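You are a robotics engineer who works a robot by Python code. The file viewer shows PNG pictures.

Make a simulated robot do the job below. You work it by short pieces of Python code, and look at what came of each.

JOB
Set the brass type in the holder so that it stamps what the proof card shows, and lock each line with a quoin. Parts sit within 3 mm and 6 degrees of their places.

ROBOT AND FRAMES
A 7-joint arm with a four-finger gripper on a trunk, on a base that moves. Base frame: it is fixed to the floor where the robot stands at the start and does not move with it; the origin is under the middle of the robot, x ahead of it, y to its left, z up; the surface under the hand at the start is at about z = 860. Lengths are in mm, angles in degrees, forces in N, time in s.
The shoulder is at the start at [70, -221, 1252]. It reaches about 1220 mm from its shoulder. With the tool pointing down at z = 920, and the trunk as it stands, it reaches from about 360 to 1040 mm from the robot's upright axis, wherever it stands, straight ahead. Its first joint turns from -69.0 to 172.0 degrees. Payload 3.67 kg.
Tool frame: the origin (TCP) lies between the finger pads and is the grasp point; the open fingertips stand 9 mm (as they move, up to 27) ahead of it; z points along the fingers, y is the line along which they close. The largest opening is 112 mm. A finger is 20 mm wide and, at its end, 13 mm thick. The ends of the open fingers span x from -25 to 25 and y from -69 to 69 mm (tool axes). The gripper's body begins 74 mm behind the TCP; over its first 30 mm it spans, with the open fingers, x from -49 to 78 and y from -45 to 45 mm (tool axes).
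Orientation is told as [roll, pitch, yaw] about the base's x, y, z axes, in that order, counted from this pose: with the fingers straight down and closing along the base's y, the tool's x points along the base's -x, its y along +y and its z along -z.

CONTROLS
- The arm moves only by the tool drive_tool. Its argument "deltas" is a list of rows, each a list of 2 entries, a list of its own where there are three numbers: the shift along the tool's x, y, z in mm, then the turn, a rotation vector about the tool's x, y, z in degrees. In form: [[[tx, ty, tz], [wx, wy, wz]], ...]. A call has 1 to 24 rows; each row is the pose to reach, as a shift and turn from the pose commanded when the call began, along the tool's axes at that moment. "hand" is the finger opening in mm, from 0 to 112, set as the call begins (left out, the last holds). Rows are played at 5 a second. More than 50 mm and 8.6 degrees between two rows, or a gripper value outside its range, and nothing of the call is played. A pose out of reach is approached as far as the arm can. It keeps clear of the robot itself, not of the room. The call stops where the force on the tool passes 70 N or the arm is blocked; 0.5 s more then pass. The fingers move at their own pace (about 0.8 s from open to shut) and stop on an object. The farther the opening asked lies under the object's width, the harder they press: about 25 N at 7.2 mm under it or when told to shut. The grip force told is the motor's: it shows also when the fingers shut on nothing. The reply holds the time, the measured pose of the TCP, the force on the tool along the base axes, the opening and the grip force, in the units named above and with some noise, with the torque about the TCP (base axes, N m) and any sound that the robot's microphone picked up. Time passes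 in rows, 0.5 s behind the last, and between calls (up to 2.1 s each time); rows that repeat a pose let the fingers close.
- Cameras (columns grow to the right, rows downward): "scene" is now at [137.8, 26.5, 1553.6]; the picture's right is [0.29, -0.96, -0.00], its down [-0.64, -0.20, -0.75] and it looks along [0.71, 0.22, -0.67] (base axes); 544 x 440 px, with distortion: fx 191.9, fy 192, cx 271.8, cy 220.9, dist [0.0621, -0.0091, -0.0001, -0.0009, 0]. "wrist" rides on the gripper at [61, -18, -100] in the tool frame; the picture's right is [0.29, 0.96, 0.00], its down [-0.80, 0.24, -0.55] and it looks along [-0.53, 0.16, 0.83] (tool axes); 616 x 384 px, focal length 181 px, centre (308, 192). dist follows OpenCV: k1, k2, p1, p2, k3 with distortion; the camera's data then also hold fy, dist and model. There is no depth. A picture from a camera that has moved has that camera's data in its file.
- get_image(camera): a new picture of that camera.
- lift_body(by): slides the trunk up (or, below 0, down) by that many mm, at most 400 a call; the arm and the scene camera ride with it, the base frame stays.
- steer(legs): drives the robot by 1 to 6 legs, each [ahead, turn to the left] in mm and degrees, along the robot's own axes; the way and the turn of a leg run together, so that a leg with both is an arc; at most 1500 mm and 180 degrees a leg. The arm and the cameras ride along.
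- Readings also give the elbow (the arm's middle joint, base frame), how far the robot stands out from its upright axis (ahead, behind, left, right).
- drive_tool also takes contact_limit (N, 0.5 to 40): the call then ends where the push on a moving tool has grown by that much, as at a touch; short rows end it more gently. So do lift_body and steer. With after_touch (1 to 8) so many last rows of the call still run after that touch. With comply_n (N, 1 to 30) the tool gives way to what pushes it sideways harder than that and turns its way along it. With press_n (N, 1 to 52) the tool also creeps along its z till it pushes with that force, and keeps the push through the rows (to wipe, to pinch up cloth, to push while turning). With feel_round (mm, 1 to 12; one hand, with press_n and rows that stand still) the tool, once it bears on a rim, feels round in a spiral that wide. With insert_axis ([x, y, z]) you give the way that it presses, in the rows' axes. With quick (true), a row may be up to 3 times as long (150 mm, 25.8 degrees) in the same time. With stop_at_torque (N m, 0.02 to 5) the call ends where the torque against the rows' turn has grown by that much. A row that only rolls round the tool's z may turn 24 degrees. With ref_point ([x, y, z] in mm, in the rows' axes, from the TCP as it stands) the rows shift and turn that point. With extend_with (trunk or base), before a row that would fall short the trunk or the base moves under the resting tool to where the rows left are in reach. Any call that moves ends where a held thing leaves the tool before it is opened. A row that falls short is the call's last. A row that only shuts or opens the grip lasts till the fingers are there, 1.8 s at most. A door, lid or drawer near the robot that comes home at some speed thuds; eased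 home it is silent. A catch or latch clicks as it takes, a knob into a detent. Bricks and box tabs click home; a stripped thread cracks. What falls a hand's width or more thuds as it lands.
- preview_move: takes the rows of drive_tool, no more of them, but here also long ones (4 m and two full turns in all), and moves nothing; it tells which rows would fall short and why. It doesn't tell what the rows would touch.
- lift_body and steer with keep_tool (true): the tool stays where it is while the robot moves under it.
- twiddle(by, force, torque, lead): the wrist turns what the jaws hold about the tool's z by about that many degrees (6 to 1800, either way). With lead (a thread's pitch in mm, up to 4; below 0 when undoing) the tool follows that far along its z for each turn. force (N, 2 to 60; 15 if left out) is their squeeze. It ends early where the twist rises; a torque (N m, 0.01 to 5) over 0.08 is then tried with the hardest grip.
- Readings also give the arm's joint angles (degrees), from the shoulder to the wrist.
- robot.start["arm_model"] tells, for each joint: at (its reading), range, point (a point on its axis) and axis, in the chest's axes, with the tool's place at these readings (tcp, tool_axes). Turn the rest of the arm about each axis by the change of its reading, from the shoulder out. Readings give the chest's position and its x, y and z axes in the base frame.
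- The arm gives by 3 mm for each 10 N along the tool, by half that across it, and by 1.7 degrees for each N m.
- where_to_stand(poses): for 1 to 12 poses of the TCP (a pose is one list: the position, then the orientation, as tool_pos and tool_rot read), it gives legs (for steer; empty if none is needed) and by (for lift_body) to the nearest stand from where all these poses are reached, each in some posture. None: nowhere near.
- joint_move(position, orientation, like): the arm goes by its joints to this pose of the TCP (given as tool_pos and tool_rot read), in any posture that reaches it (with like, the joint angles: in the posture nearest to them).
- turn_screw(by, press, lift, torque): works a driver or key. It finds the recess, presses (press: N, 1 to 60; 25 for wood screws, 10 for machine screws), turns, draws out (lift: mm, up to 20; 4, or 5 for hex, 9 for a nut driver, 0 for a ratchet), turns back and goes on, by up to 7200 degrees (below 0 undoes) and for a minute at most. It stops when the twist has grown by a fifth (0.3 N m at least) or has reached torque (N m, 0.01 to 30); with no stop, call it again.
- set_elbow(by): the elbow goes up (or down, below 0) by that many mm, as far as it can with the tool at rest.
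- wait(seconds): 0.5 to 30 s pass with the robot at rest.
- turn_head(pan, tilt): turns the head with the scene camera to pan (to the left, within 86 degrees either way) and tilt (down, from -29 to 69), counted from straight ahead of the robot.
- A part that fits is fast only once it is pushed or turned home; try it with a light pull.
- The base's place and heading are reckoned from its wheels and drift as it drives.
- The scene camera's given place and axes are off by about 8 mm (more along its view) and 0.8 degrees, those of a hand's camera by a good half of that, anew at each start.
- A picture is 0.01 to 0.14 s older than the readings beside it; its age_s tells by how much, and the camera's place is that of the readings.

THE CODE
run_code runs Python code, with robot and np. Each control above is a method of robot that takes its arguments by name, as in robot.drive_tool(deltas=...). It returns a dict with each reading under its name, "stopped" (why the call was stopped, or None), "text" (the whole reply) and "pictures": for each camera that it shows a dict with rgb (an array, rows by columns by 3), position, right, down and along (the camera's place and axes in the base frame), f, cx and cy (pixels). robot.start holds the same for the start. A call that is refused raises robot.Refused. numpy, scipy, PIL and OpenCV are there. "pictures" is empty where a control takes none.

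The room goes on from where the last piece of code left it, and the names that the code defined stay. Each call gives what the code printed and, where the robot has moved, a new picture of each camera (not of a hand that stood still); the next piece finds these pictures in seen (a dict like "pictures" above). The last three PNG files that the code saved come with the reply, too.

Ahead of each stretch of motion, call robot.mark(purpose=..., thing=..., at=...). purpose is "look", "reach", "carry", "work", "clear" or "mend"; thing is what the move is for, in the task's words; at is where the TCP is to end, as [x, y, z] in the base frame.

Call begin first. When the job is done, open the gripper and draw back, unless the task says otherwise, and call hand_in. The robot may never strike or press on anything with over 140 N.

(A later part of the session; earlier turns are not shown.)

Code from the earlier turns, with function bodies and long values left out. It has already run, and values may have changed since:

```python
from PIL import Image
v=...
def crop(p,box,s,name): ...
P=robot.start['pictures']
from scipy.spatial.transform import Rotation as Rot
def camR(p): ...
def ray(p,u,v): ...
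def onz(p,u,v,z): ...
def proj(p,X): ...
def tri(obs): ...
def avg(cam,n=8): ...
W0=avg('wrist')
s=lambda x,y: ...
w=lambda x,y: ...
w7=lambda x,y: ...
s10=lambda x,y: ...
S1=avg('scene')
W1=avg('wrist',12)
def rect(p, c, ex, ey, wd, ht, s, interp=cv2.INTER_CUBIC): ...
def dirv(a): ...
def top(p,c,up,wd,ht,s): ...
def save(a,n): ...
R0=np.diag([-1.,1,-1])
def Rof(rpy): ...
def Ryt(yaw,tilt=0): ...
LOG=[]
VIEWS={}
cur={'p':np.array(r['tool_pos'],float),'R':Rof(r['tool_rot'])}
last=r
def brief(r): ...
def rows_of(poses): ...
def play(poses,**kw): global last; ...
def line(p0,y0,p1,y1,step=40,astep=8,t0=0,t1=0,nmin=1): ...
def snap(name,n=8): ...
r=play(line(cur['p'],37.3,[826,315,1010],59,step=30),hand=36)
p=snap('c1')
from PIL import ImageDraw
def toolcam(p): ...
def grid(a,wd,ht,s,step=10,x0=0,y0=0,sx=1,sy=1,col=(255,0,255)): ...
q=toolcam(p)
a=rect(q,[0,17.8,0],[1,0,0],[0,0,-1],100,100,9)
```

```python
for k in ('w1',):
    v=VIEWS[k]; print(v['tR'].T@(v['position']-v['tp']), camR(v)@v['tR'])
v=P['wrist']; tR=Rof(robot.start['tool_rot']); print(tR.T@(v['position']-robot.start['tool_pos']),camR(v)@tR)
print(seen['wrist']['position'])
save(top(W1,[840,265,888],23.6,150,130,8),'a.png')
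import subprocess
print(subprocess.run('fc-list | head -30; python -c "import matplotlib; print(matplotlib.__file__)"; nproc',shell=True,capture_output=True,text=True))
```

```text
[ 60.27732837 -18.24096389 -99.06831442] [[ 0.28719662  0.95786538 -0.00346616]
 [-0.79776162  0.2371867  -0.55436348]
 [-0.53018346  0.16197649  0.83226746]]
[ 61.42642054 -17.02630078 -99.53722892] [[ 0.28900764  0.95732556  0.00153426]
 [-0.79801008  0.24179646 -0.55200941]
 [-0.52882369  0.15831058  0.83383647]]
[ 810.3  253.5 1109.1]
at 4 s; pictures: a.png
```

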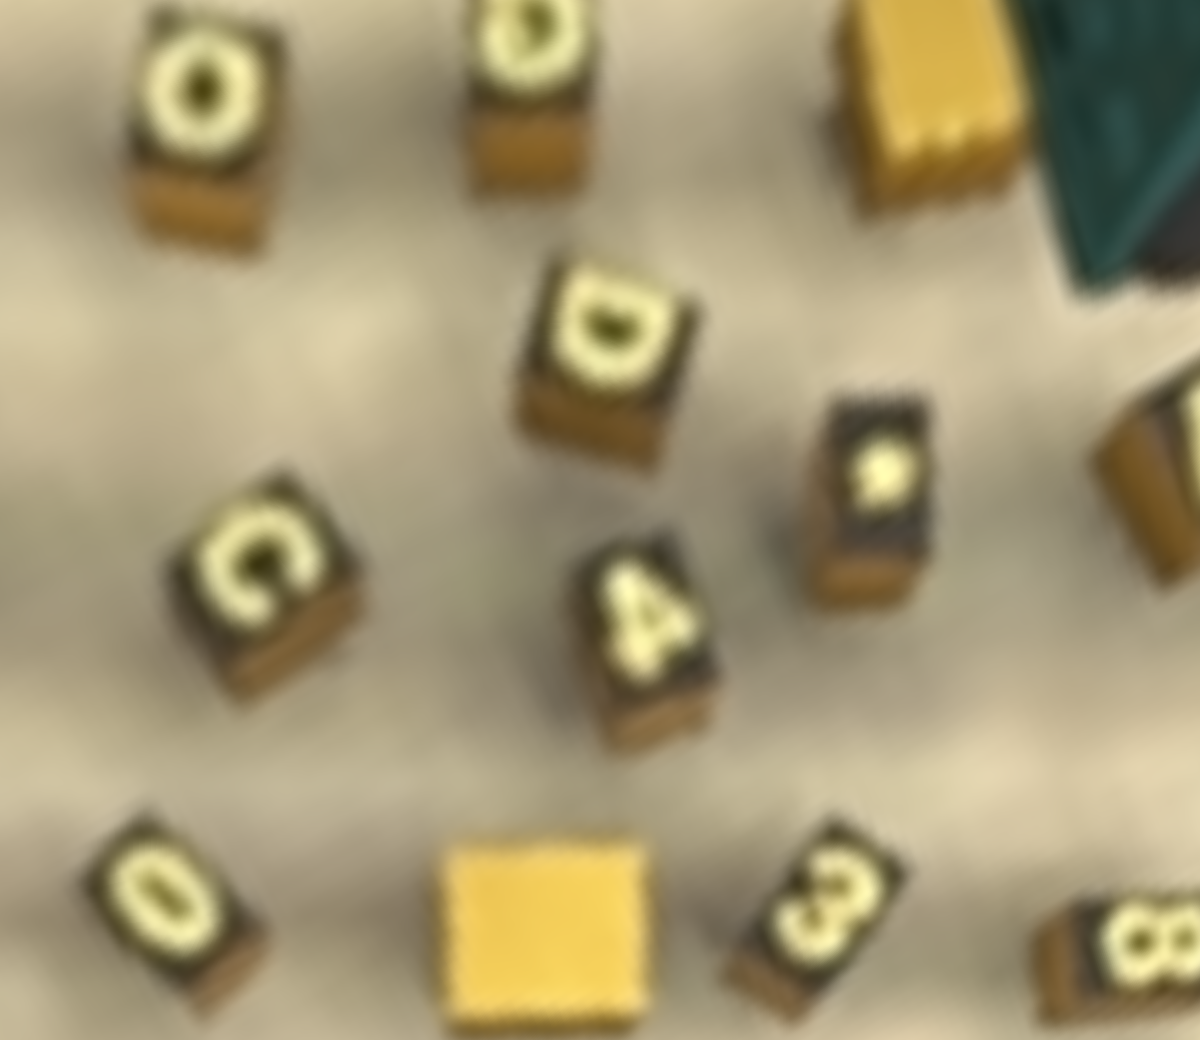

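```python
CM=np.array([61.2,-17.7,-99.3]); MM=camR(dict(right=[0.2883,0.9575,0],down=[-0.7973,0.2401,-0.5538],along=[-0.5303,0.1597,0.8327]))
def toolcam(p):
    q=dict(p); q['position']=CM.copy(); q['right'],q['down'],q['along']=MM; return q
def toolpose(p):
    R=camR(p).T@MM; return np.array(p['position'])-R@CM,R
def rpy(R): return Rot.from_matrix(R@R0).as_euler('xyz',degrees=True)
for v in (P['wrist'],W1,p): t,R=toolpose(v); print(t.round(2),rpy(R).round(2))
a=rect(toolcam(p),[24.5,0,-10],[0,1,0],[0,0,-1],100,100,9); save(grid(a,100,100,9,y0=-10,sy=-1),'a.png')
a=rect(toolcam(W1),[24.5,0,-20],[0,1,0],[0,0,-1],170,100,8); save(grid(a,170,100,8,y0=-20,sy=-1),'b.png')
a=rect(toolcam(W1),[0,56,-10],[1,0,0],[0,0,-1],100,80,9); save(grid(a,100,80,9,y0=-10,sy=-1),'c.png')
```

```text
[ 687.9  -200.09 1116.5 ] [-0.02 -0.01  0.04]
[ 761.08  289.74 1116.71] [1.000e-01 2.000e-02 3.723e+01]
[ 826.44  315.25 1009.87] [ 0.25  0.   58.85]
at 4 s; pictures: a.png, b.png, c.png
```

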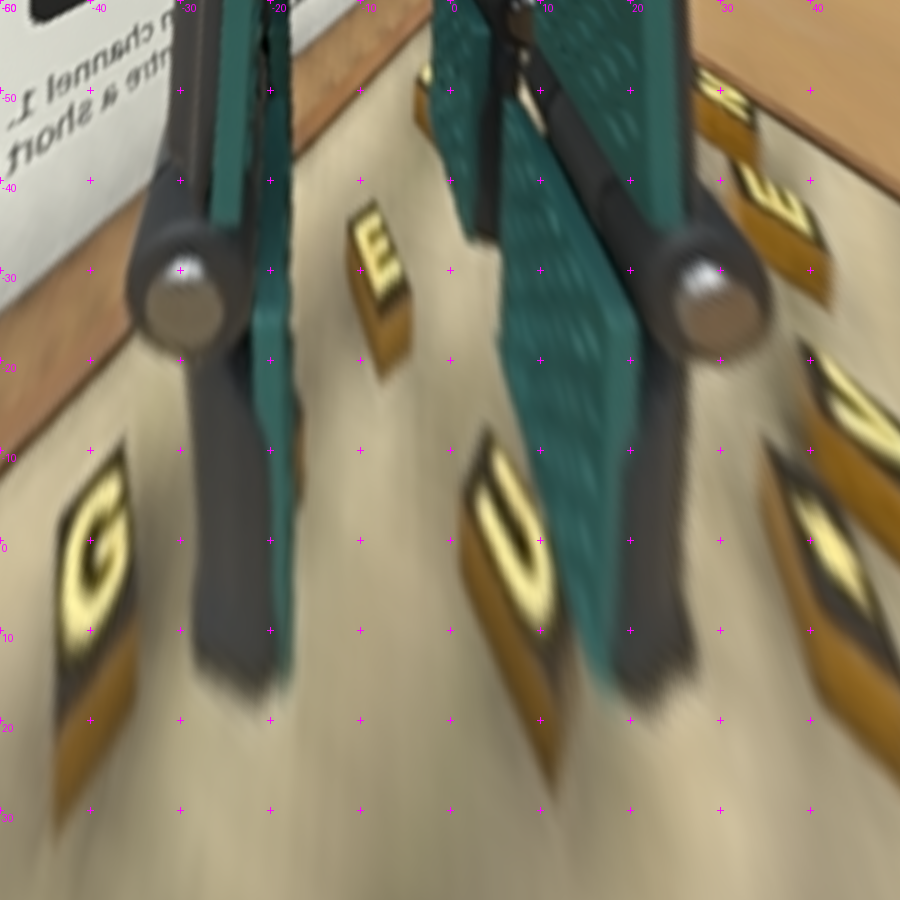

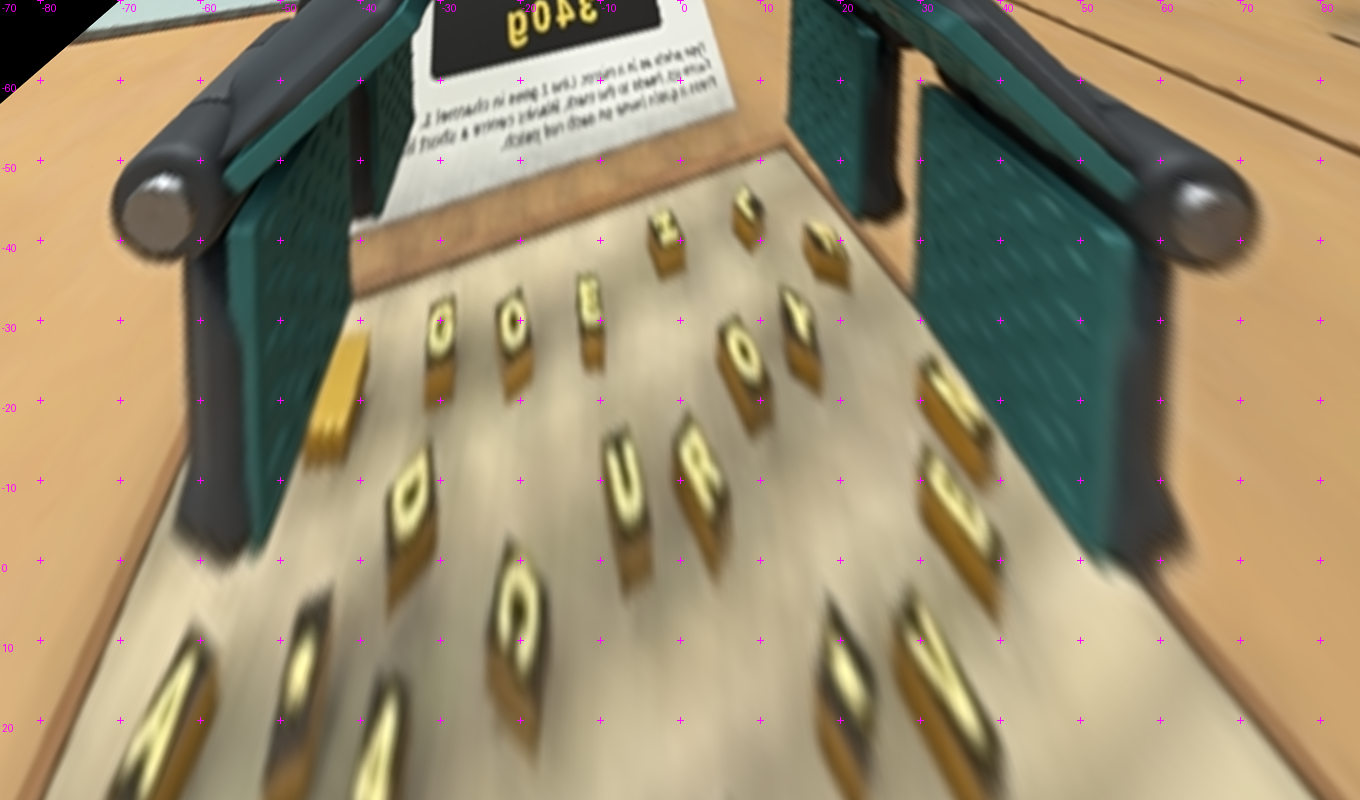

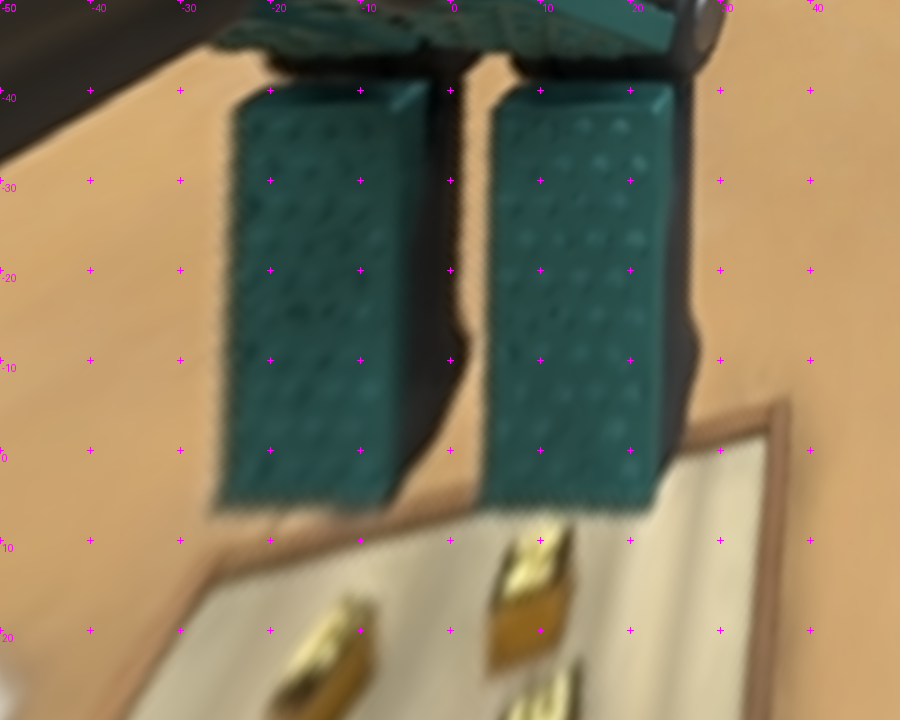

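```python
from scipy import ndimage as ndi
from scipy.optimize import least_squares
UP=23.6
def b2w(px,py,c=(808,360),wd=480,ht=240,s=3):
    return (np.array([c[0],c[1],0])+dirv(UP-90)*(px/s-wd/2)+dirv(UP)*(ht/2-py/s))[:2]
# rough: picture place in the first rectified picture (z=885), and head direction in that picture
ROUGH={'L':(328,205),'H':(537,190),'E1':(727,232),'O1':(870,221),'G':(994,194),'F':(217,284),'Y':(368,333),'O2':(494,338),'R':(629,388),'U':(737,373),'C':(890,400),'D':(1024,310),'4':(1036,418),'S1':(1125,365),'A':(1260,350),'N':(203,446),'E2':(305,487),'V':(444,533),'S2':(547,506),'g':(716,555),'0':(855,527),'3':(1106,528),'8':(1232,544)}
def glyph(p,xy,z,rad=10.5,s=4):
    c=np.array([xy[0],xy[1],z],float)
    for it in range(3):
        a=rect(p,c,[1,0,0],[0,1,0],30,30,s).astype(float)
        i,j=np.meshgrid(np.arange(30*s),np.arange(30*s)); X=(i+.5)/s-15;Y=15-(j+.5)/s
        wgt=np.clip(a[...,1]-a[...,2]-45,0,25)*np.clip(a[...,1]-170,0,40)*(X*X+Y*Y<rad**2)
        if wgt.sum()<1: return None
        c[:2]+=[(wgt*X).sum()/wgt.sum(),(wgt*Y).sum()/wgt.sum()]
    return c
for k,px in ROUGH.items():
    X=np.r_[b2w(*px),885]; uv=proj(W1,X)[0]; X=onz(W1,*uv,893)
    a=glyph(W1,X,893); b=glyph(p,X,893)
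    if a is None or b is None: print(k,X.round(1)); continue
    T,e=tri([(W1,*proj(W1,a)[0]),(p,*proj(p,b)[0])]); print(k,T.round(1),e)
```

```text
L [801.1 494.1 893. ]
H [838.6 444.6 877.8] [array([-0.1,  0.4]), array([ 0.2, -0.4])]
E1 [844.4 368.1 897.1] [array([-0. , -0.1]), array([-0. ,  0.1])]
O1 [866.9 330.5 893. ]
G [888.3 295.8 897.6] [array([-0., -0.]), array([0. , 0.1])]
F [763.1 516.9 893. ]
Y [768.2 465.5 893. ]
O2 [783.1 427.3 893. ]
R [785.8 380.5 893. ]
U [803.7 350.  893.5] [array([0., 0.]), array([ 0., -0.])]
C [817.  302.1 895.5] [array([-0., -0.]), array([0., 0.])]
D [858.7 272.4 898.6] [array([0.2, 0.2]), array([-0.2, -0.4])]
4 [828.6 254.9 893.9] [array([0.2, 0.2]), array([-0.2, -0.5])]
S1 [856.9 235.2 894. ] [array([0.2, 0.1]), array([-0.3, -0.4])]
A [878.1 198.3 893.5] [array([0.2, 0. ]), array([-0.3, -0.2])]
N [713.  500.7 892.5] [array([ 0. , -0.2]), array([-0.1,  0.3])]
E2 [714.8 460.  895.8] [array([-0. , -0.1]), array([-0. ,  0.2])]
V [717.9 417.7 892.3] [array([0., 0.]), array([ 0., -0.])]
S2 [739.6 388.6 894. ] [array([-0. , -0.1]), array([-0. ,  0.1])]
g [747.4 333.4 894.5] [array([0., 0.]), array([ 0. , -0.1])]
0 [773.9 295.  894.2] [array([0.1, 0.1]), array([-0. , -0.2])]
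3 [805.8 219.2 893.4] [array([0.3, 0.2]), array([-0.4, -0.7])]
8 [817.8 180.5 893. ]
at 4 s; pictures: none, as the robot has not moved
```

```python
ZT=894.
save(top(W1,[775,440,ZT],23.6,230,170,6),'a.png')
save(top(p,[775,440,ZT],23.6,230,170,6),'b.png')
save(top(p,[830,270,ZT],23.6,230,170,6),'c.png')
```

```text
at 4 s; pictures: a.png, b.png, c.png
```

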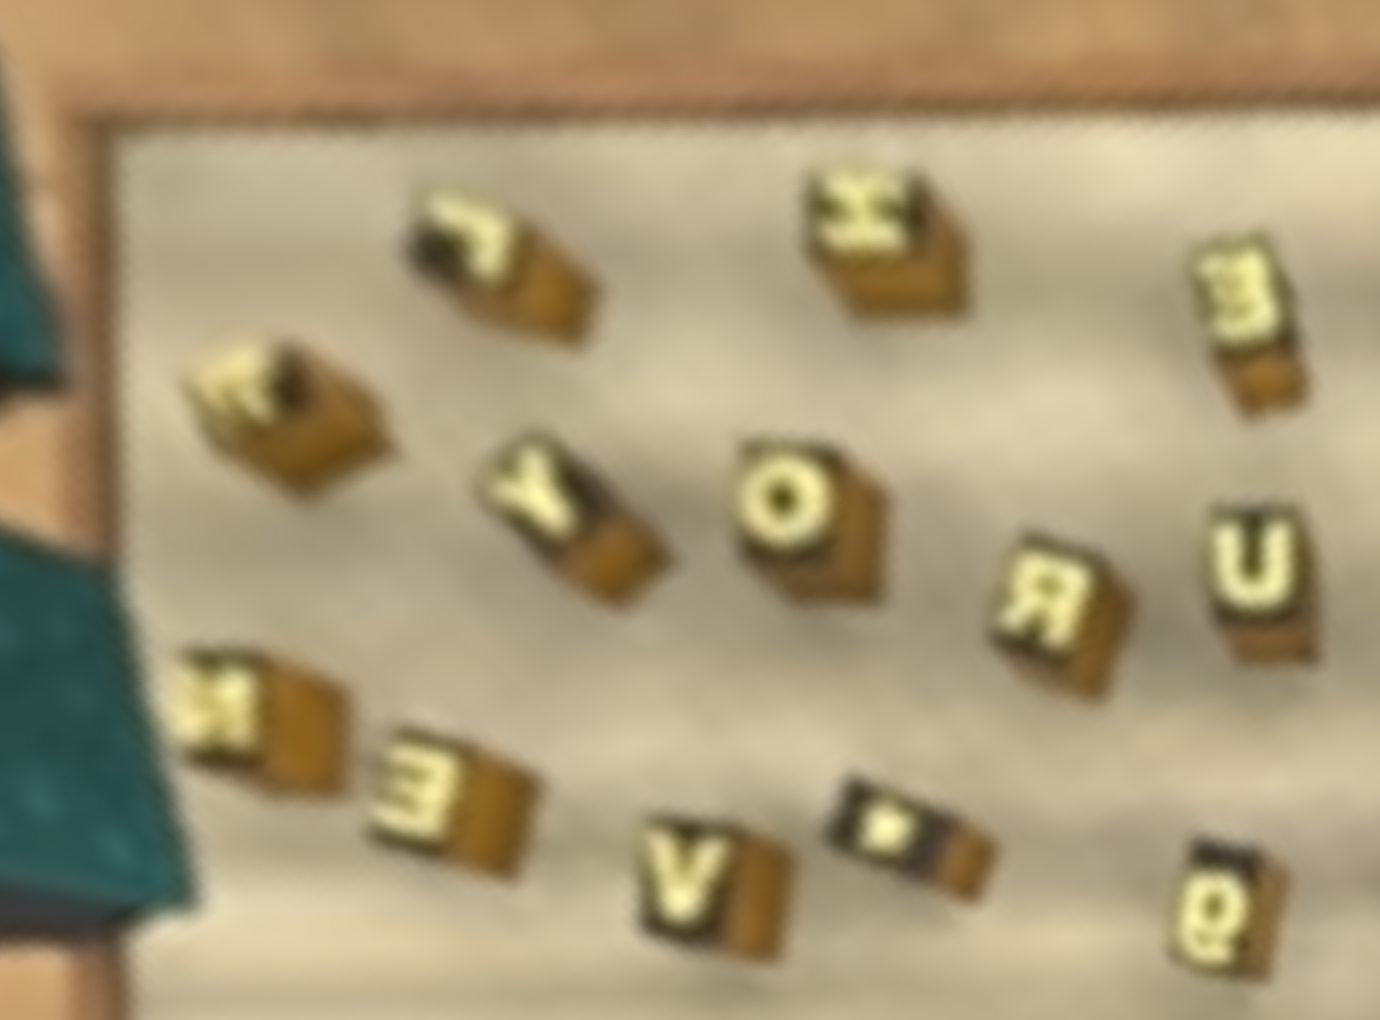

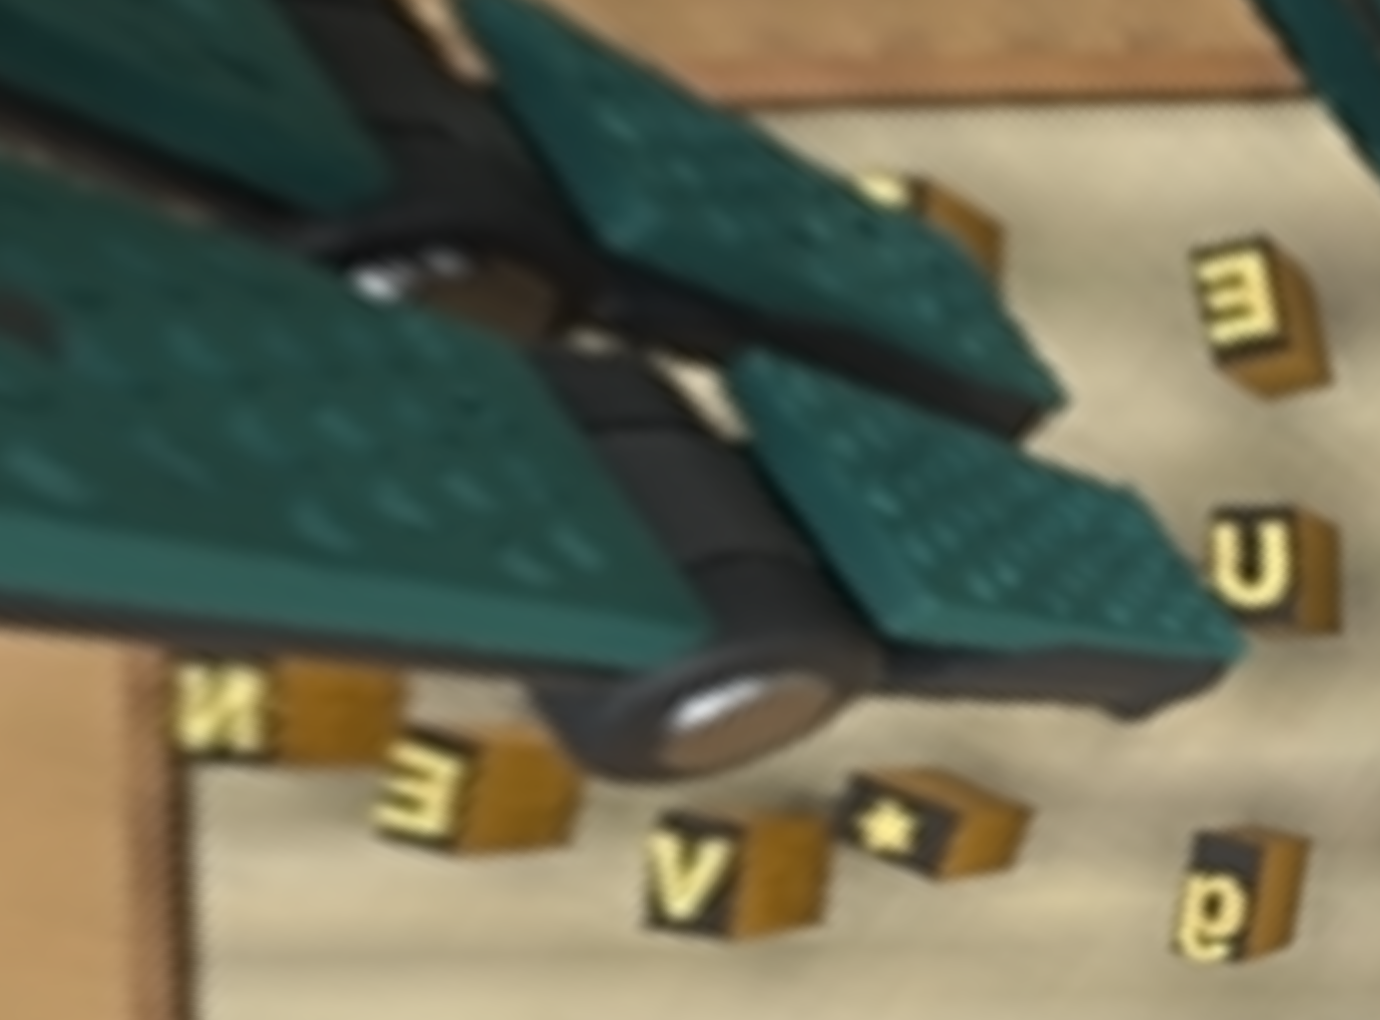

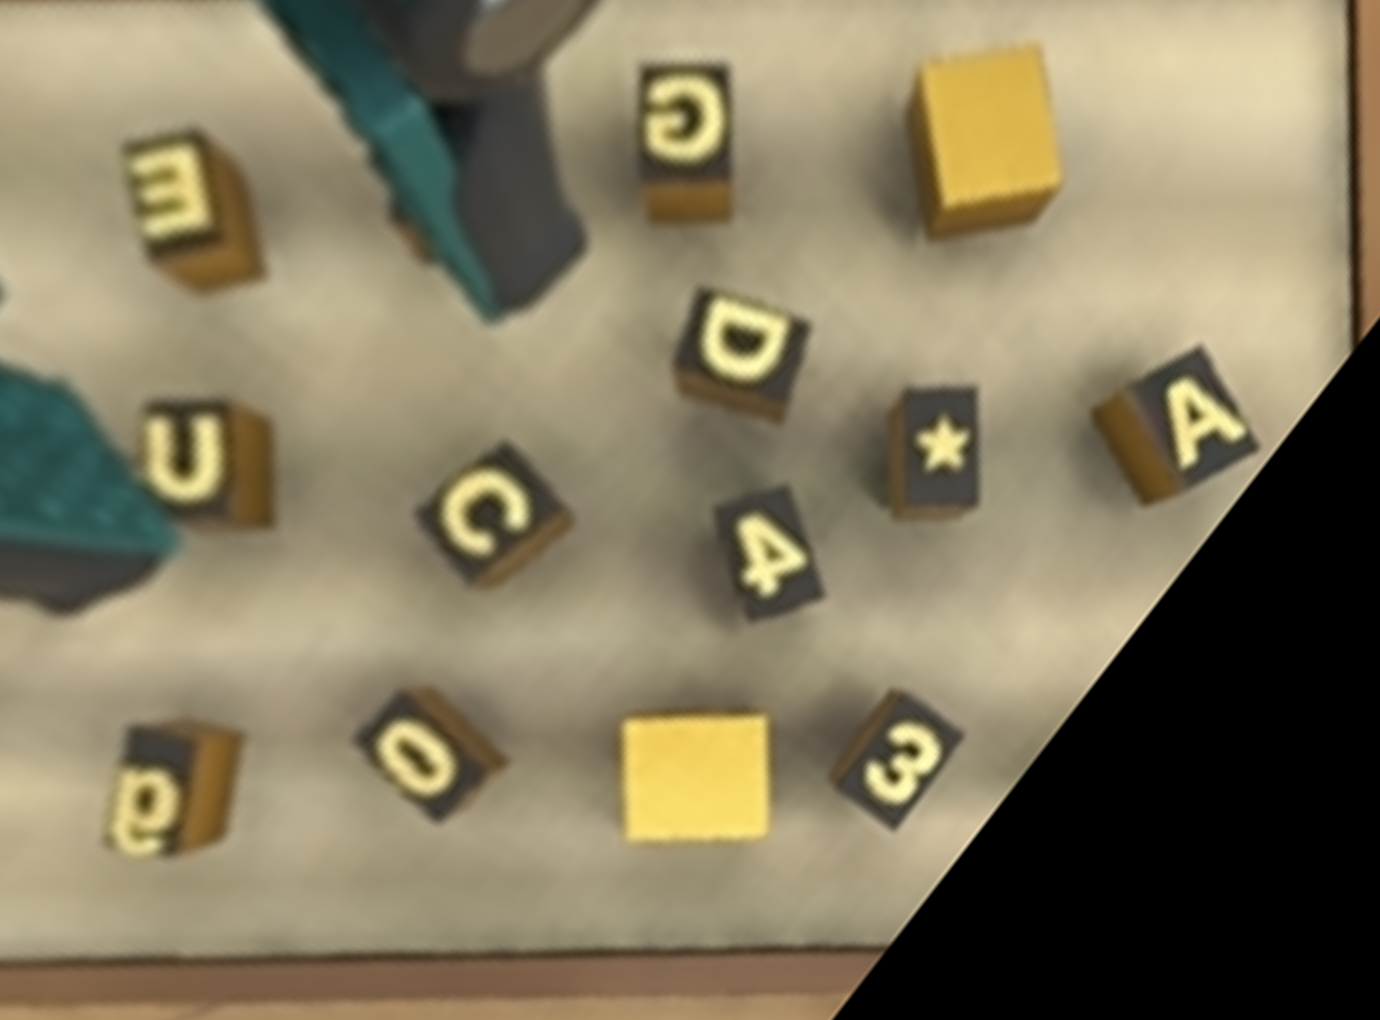

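```python
PC={}
def add(k,px,c,th,w,wd=230,ht=170,s=6):
    PC[k]=dict(xy=b2w(*px,c=c,wd=wd,ht=ht,s=s),phi=th-66.4,w=w,d=20.)
for k,px,th,w_ in [('L',(462,238),157,12),('H',(865,212),183,16),('F',(245,380),210,12.5),('Y',(540,490),130,13),('O2',(785,503),85,17),('R',(1045,600),72,15),('N',(222,710),88,16),('E2',(418,790),74,13),('V',(693,875),82,15),('S2',(892,825),157,12),('g',(1215,897),78,13),('E1',(1240,297),103,13),('U',(1255,567),90,15)]: add(k,px,(775,440),th,w_)
for k,px,th,w_ in [('G',(686,122),90,15),('B1',(992,125),188,25),('D',(743,345),160,15),('C',(490,512),220.5,15.5),('4',(768,553),110,13),('S1',(940,447),90,12),('A',(1195,415),121,15),('0',(422,757),133,13),('B2',(696,777),90,25),('3',(900,763),233,13)]: add(k,px,(830,270),th,w_)
PC['8']=dict(xy=np.array([817.8,180.5]),phi=3-66.4,w=13,d=20.); PC['O1']=dict(xy=np.array([866.7,330.5]),phi=82-66.4,w=17,d=20.)
def rectpoly(c,ang,x0,x1,y0,y1):
    ex=dirv(ang)[:2];ey=dirv(ang+90)[:2]; return np.array([c+ex*x+ey*y for x,y in[(x0,y0),(x1,y0),(x1,y1),(x0,y1)]])
def ppoly(q): return rectpoly(q['xy'],q['phi']-90,-q['w']/2,q['w']/2,-q['d']/2,q['d']/2)
def pdist(A,B):
    best=-1e9
    for Q,S in((A,B),(B,A)):
        for i in range(4):
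            e=Q[(i+1)%4]-Q[i]; n=np.array([e[1],-e[0]])/np.linalg.norm(e); best=max(best,((S-Q[i])@n).min())
    return best
def clear(k,right,gone=(),op=28,flip=0):
    # right: place of the fingers' right edge from the piece centre, along the piece's right
    q=PC[k]; out=[]
    for nm,(a,b) in (('near',(right-20,right)),('other',(right-50,right-30))):
        m=(99,'')
        for y0,y1 in((op/2,op/2+13),(-op/2-13,-op/2)):
            F=rectpoly(q['xy'],q['phi']-90+flip,a,b,y0,y1)
            for j,o in PC.items():
                if j!=k and j not in gone: m=min(m,(round(pdist(F,ppoly(o)),1),j))
        out.append(m)
    return out
for k in ['C','L','O1','O2','V','E1','E2','R','S1','S2','H','N','Y','B1','B2','3','4','0','g']:
    print(k,PC[k]['xy'].round(1),round(PC[k]['phi']),[(float(a),b) for a,b in clear(k,PC[k]['w']/2-1)],'flipped',[(float(a),b) for a,b in clear(k,PC[k]['w']/2-1,flip=180)])
save(top(S1,[742,-15,875],39.4,240,200,4),'a.png'); save(top(W0,[742,-15,875],39.4,240,200,4),'b.png')
```

```text
C [816.3 300.4] 154 [(2.1, '0'), (-5.7, '4')] flipped [(6.7, '0'), (-5.8, 'U')]
L [801.3 493. ] 91 [(8.3, 'Y'), (-14.0, 'F')] flipped [(18.3, 'Y'), (20.6, 'H')]
O1 [866.7 330.5] 16 [(17.8, 'C'), (-6.5, 'E1')] flipped [(17.0, 'C'), (-8.9, 'G')]
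O2 [782.4 426. ] 19 [(13.2, 'H'), (0.9, 'Y')] flipped [(13.2, 'H'), (-7.5, 'R')]
V [719.5 415.2] 16 [(14.6, 'S2'), (-3.2, 'E2')] flipped [(7.9, 'S2'), (-7.0, 'S2')]
E1 [844.2 370.2] 37 [(6.0, 'U'), (2.5, 'R')] flipped [(7.5, 'U'), (-1.9, 'O1')]
E2 [714.1 462.9] 8 [(12.3, 'N'), (-1.5, 'N')] flipped [(15.7, 'Y'), (2.1, 'V')]
R [784.9 379.8] 6 [(10.4, 'S2'), (0.4, 'O2')] flipped [(7.9, 'U'), (-13.9, 'U')]
S1 [856.3 236. ] 24 [(4.1, '4'), (-13.5, 'D')] flipped [(12.9, 'B1'), (-3.8, 'A')]
S2 [740.4 388.1] 91 [(-5.8, 'V'), (-5.7, 'V')] flipped [(4.0, 'V'), (-3.2, 'R')]
H [832.2 433.2] 117 [(23.7, 'O2'), (-6.3, 'O2')] flipped [(26.5, 'E1'), (33.1, 'L')]
N [713.2 498.1] 22 [(17.4, 'E2'), (26.0, 'F')] flipped [(11.4, 'E2'), (-9.5, 'E2')]
Y [768.  464.2] 64 [(10.4, 'L'), (-8.3, 'E2')] flipped [(2.4, 'L'), (-12.2, 'O2')]
B1 [909.  249.6] 122 [(15.2, 'G'), (2.7, 'S1')] flipped [(15.6, 'G'), (14.6, 'G')]
B2 [789.6 251.3] 24 [(-1.3, '4'), (4.8, 'C')] flipped [(0.3, '4'), (-0.2, '3')]
3 [805.4 221. ] 167 [(4.2, 'B2'), (-16.9, '8')] flipped [(-4.8, 'B2'), (-14.5, 'B2')]
4 [828.6 255.2] 44 [(-3.0, 'B2'), (-13.3, 'C')] flipped [(-5.2, 'D'), (-4.2, 'S1')]
0 [774.4 294.4] 67 [(10.7, 'B2'), (-10.7, 'g')] flipped [(4.1, 'B2'), (-13.0, 'C')]
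g [750.9 334. ] 12 [(16.8, 'U'), (4.8, 'R')] flipped [(17.0, '0'), (-11.4, '0')]
at 4 s; pictures: a.png, b.png
```

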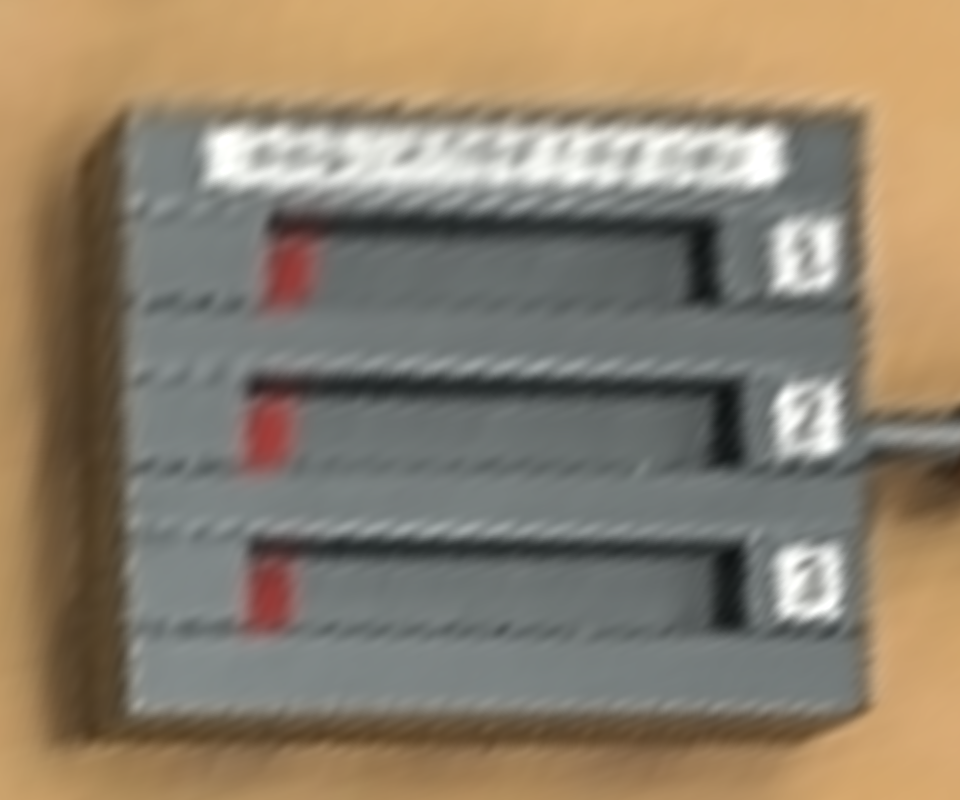

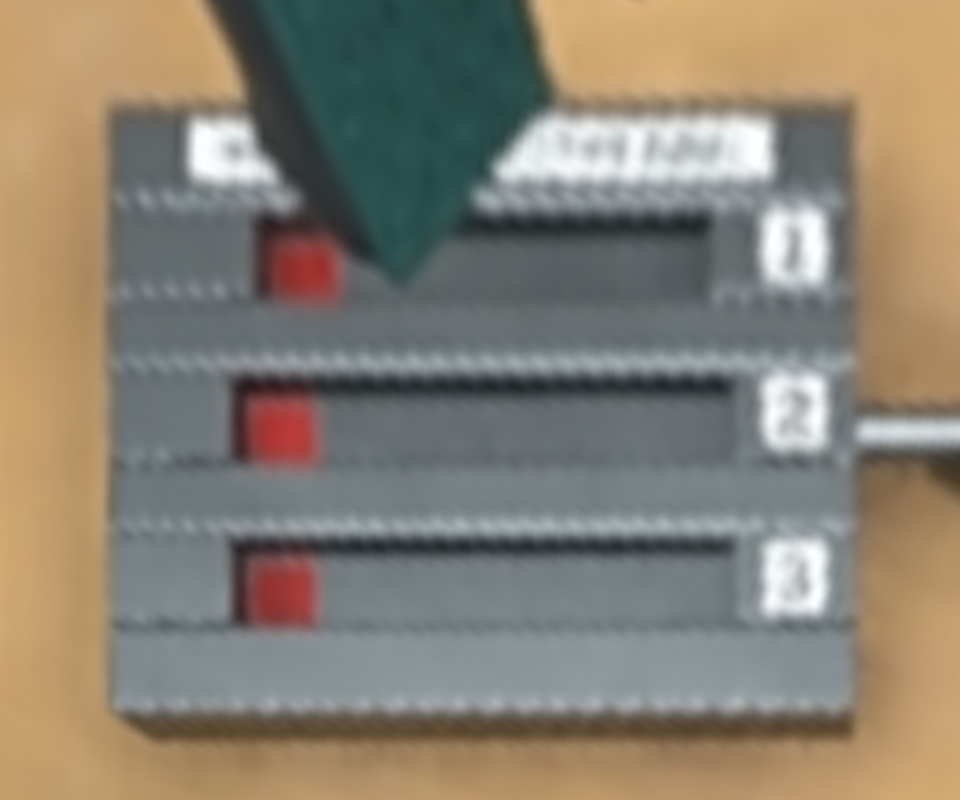

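```python
TILT=33.; DEP=12.; CN=np.array([-25.,0,24.]); OP=28
def clear2(k,co,gone=(),op=OP,flip=0,th=13):
    q=PC[k]; m=(99,'')
    for y0,y1 in((op/2,op/2+th),(-op/2-th,-op/2)):
        F=rectpoly(q['xy'],q['phi']-90+flip,co-17,co+7.8,y0,y1)
        for j,o in PC.items():
            if j!=k and j not in gone: m=min(m,(round(float(pdist(F,ppoly(o))),1),j))
    return m
order=['C','L','O1','V','E2','R','S1','H','O2','N','E1','Y','S2','B2','3','4','0','g','B1']
for i,k in enumerate(order):
    co=PC[k]['w']/2-8.4
    print(k,clear2(k,co,order[:i]),clear2(k,co,order[:i],flip=180))
print('C',[(co,clear2('C',co)) for co in range(-2,7)])
print('B2',[(co,clear2('B2',co,order[:13]),clear2('B2',co,order[:13],flip=180)) for co in range(-4,12,2)])
def tcp(corner,yaw,tilt=TILT):
    R=Ryt(yaw,tilt); return np.array(corner,float)-R@CN,R
def grasp_corner(k,co,ztop=None):
    q=PC[k]; return np.r_[q['xy'],(ztop or ZT)-DEP]+co*dirv(q['phi']-90)
t,R=toolpose(VIEWS['c1']); print(cur['p'],t)
g=tcp(grasp_corner('C',3)+[0,0,37],PC['C']['phi']-90)
h=tcp([790,-30,900],-51)
print(g[0],robot.preview_move(deltas=rows_of([g,h]))['text'])
```

```text
C (1.9, '0') (6.3, '0')
L (3.9, 'Y') (17.9, 'Y')
O1 (17.2, 'U') (13.0, 'G')
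V (14.2, 'S2') (3.6, 'S2')
E2 (10.2, 'N') (15.7, 'Y')
R (10.0, 'S2') (3.5, 'U')
S1 (-0.3, '4') (11.5, 'A')
H (19.3, 'O2') (26.5, 'E1')
O2 (15.9, 'Y') (16.1, 'S2')
N (17.5, 'F') (17.5, 'F')
E1 (6.0, 'U') (7.4, 'U')
Y (10.8, 'F') (12.9, 'F')
S2 (21.1, 'g') (19.0, 'g')
B2 (-1.3, '4') (-1.3, '4')
3 (5.8, '8') (7.8, '4')
4 (-0.8, 'D') (-5.2, 'D')
0 (6.4, 'g') (19.4, 'g')
g (16.8, 'U') (17.4, 'U')
B1 (15.1, 'G') (15.0, 'G')
C [(-2, (1.8, '0')), (-1, (1.9, '0')), (0, (1.9, '0')), (1, (2.0, '0')), (2, (2.0, '0')), (3, (2.1, '0')), (4, (2.1, '0')), (5, (2.1, '0')), (6, (2.4, '0'))]
B2 [(-4, (4.7, '4'), (-1.3, '4')), (-2, (2.9, '4'), (-1.3, '4')), (0, (1.0, '4'), (-1.3, '4')), (2, (-0.9, '4'), (-1.3, '4')), (4, (-1.3, '4'), (-1.3, '4')), (6, (-1.3, '4'), (-1.3, '4')), (8, (-1.3, '4'), (-0.1, '4')), (10, (-1.3, '4'), (1.7, '4'))]
[ 826.  315. 1010.] [ 826.44284856  315.24817921 1009.87404168]
[814.21124658 296.00825488 952.74406951] every row is in reach
at 4 s; pictures: scene, wrist
```

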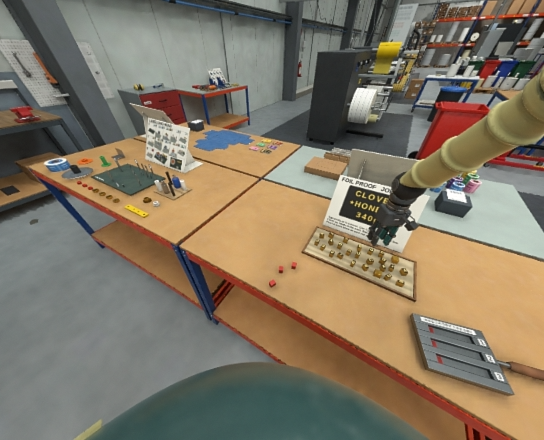

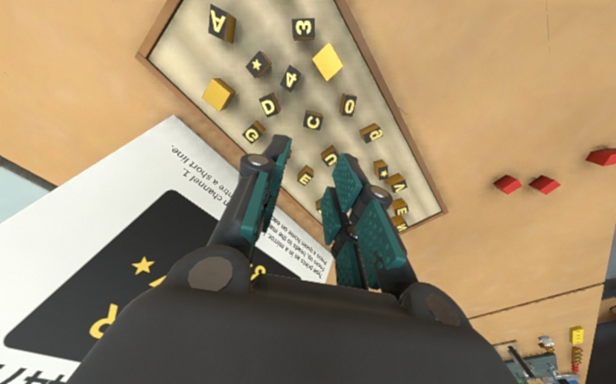

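```python
def cposes(pts):  # (corner, yaw, tilt) -> TCP poses
    return [tcp(c,y,t) for c,y,t in pts]
def seg(c0,y0,t0,c1,y1,t1,step=40,astep=8,ease=True,nmin=1):
    c0=np.array(c0,float);c1=np.array(c1,float)
    n=max(nmin,int(np.ceil(np.linalg.norm(c1-c0)/step)),int(np.ceil(np.hypot(y1-y0,t1-t0)/astep)))
    return [(c0+(c1-c0)*k/n,y0+(y1-y0)*k/n,t0+(t1-t0)*k/n) for k in range(1,n+1)]
def corner_cmd(): return cur['p']+cur['R']@CN
def corner_of(p): t,R=toolpose(p); return t+R@CN,rpy(R)
def show(p,k,name,wd=90,ht=90,s=10,z=None,polys=None):
    q=PC[k]; z=z or ZT; c=np.r_[q['xy'],z]
    a=grid(top(p,c,q['phi'],wd,ht,s),wd,ht,s); im=Image.fromarray(a); d=ImageDraw.Draw(im)
    def px(X): X=np.array(X)[:2]-c[:2]; return ((X@dirv(q['phi']-90)[:2]+wd/2)*s,(ht/2-X@dirv(q['phi'])[:2])*s)
    for j,o in PC.items():
        if not o.get('gone'):
            pl=[px(x) for x in ppoly(o)]; d.line(pl+pl[:1],fill=(0,255,255))
    im.save(name)
robot.mark(purpose="reach",thing="type C",at=tcp(grasp_corner('C',-0.6),PC['C']['phi']-90)[0].round().tolist())
cg=grasp_corner('C',-0.6)+[0,0,32]
r=play(cposes(seg(corner_cmd(),59,0,cg,PC['C']['phi']-90,TILT,astep=6)),hand=OP)
p=snap('c2'); print(corner_of(p),cg)
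show(p,'C','a.png',wd=130,ht=110)
crop(p,(0,0,616,384),2,'b.png')
```

```text
t 6.1 pos [812.7, 293.2, 947.9] rot [0.1, 33.1, 64.1] F [-0.5, 0.4, 0.6] T [0.03, 0.02, 0.0] grip 27.8 0.0 stopped None j [122.2, -0.5, 4.8, 86.0, -17.1, -68.6, -11.8]
(array([817.84667059, 301.67091393, 914.56149611]), array([ 0.08599389, 33.05564112, 63.87808685])) [816.08749693 299.87223997 914.        ]
at 6 s; pictures: scene, wrist, a.png, b.png
```

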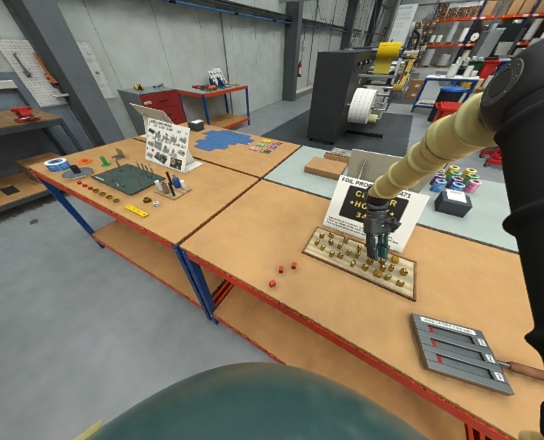

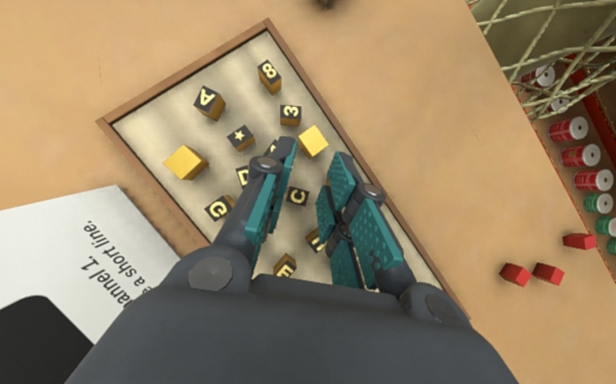

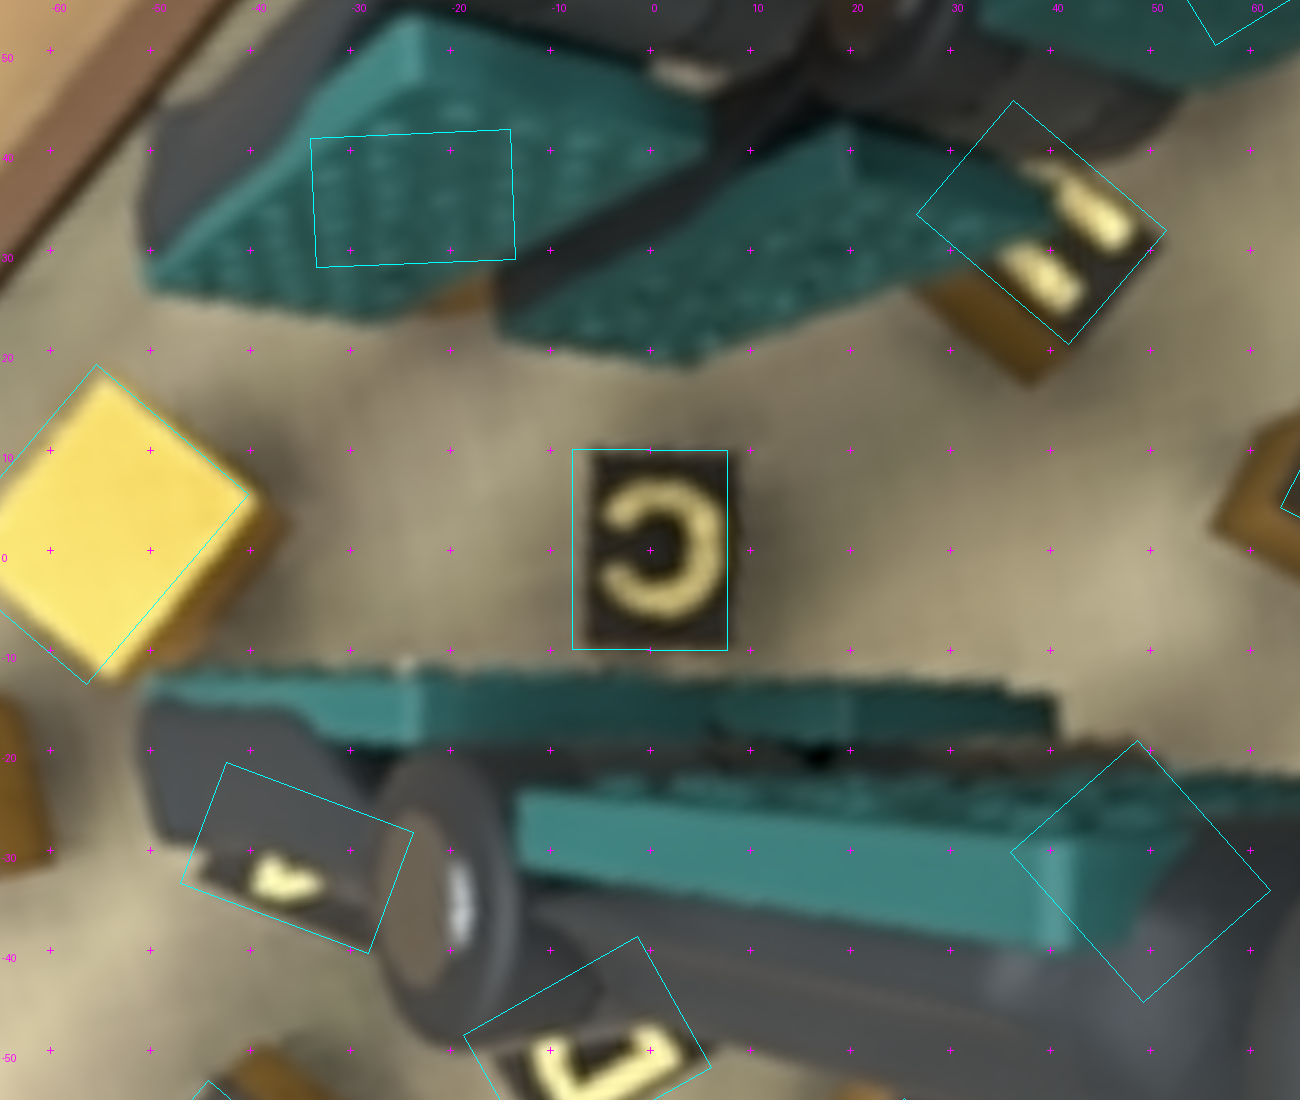

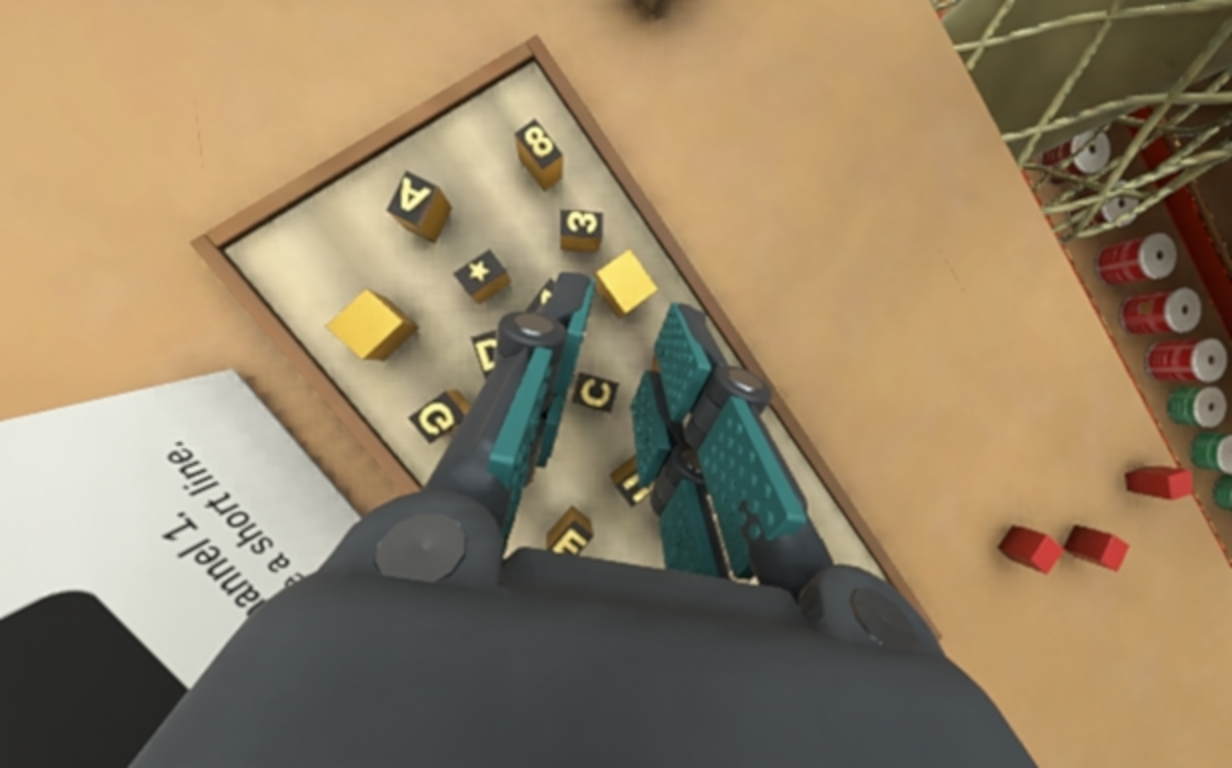

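```python
def glyph2(p,xy,z,rad=9.,s=4):
    c=np.array([xy[0],xy[1],z],float)
    i,j=np.meshgrid(np.arange(30*s),np.arange(30*s)); X=(i+.5)/s-15;Y=15-(j+.5)/s
    a=rect(p,c,[1,0,0],[0,1,0],30,30,s).astype(float)
    return a,X,Y
def match(pa,pb,k,z):
    # shift of the top face of piece k in view pb against view pa, on plane z
    q=PC[k]; s=4; c=np.r_[q['xy'],z]
    def im(p,dx,dy,sig): 
        a=top(p,c+[dx,dy,0],q['phi'],q['w']-1,18,s).astype(float)[...,1]; a=ndi.gaussian_filter(a,sig); a-=a.mean(); return a/np.linalg.norm(a)
    A=im(pa,0,0,3)
    from scipy.optimize import minimize
    o=minimize(lambda d:-(A*im(pb,d[0],d[1],3)).sum(),[0,0],method='Nelder-Mead',options=dict(initial_simplex=[[0,0],[1,0],[0,1]],xatol=.02,fatol=1e-4))
    return o.x,-o.fun
OBS=[]
for k in ['C','G','S1','A','3','E1','U','D','4','0','g','S2','V','E2','N']:
    c=np.r_[PC[k]['xy'],ZT]; OBS.append((k,'c1',proj(VIEWS['c1'],c)[0]))
    for v in ['w1','c2']:
        if v=='c2' and k not in('C','S1','A','3'): continue
        d,sc=match(VIEWS['c1'],VIEWS[v],k,ZT); print(k,v,d.round(2),round(sc,3))
        if sc>.85: OBS.append((k,v,proj(VIEWS[v],c+np.r_[d,0])[0]))
def fix(p,e):
    t,R=toolpose(p); q=dict(p); q['position']=t+R@(CM+e[:3]); M=MM@Rot.from_rotvec(np.radians(e[3:6])).as_matrix().T@R.T
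    q['right'],q['down'],q['along']=M; return q
keys=sorted({o[0] for o in OBS})
def res(x):
    V={v:fix(VIEWS[v],x[:6]) for v in {o[1] for o in OBS}}; out=[]
    for k,v,uv in OBS:
        i=keys.index(k); out+=list((proj(V[v],[x[7+2*i],x[8+2*i],x[6]])[0]-uv)/.15)
    return np.r_[out,x[:3]/2.5,x[3:6]/.3]
o=least_squares(res,np.r_[np.zeros(6),ZT,np.concatenate([PC[k]['xy'] for k in keys])],loss='soft_l1')
print(o.x[:7].round(2),np.sqrt(np.diag(np.linalg.inv(o.jac.T@o.jac)))[:7].round(2),o.fun.std())
crop(p,(255,125,395,275),7,'a.png')
```

```text
C w1 [ 0.43 -0.54] 0.975
C c2 [0.62 0.36] 0.959
G w1 [ 0.86 -0.52] 0.931
S1 w1 [ 0.27 -0.77] 0.971
S1 c2 [-0.21  1.25] 0.995
A w1 [ 0.58 -0.7 ] 0.945
A c2 [-0.97  2.15] 0.987
3 w1 [ 0.45 -0.72] 0.958
3 c2 [0.75 1.76] 0.962
E1 w1 [ 0.61 -0.19] 0.916
U w1 [ 0.43 -0.32] 0.967
D w1 [ 0.55 -0.71] 0.968
4 w1 [ 0.47 -0.72] 0.978
0 w1 [ 0.27 -0.45] 0.938
g w1 [ 0.2  -0.29] 0.975
S2 w1 [-0.21  0.21] 0.953
V w1 [-0.26  0.22] 0.974
E2 w1 [0.17 0.35] 0.938
N w1 [-0.22  1.17] 0.903
[ 4.4800e+00 -1.8700e+00  1.1800e+00  1.3000e-01 -1.3000e-01 -1.2000e-01
  8.8919e+02] [0.87 1.3  0.29 0.1  0.17 0.1  0.44] 0.4635664359015431
at 6 s; pictures: a.png
```

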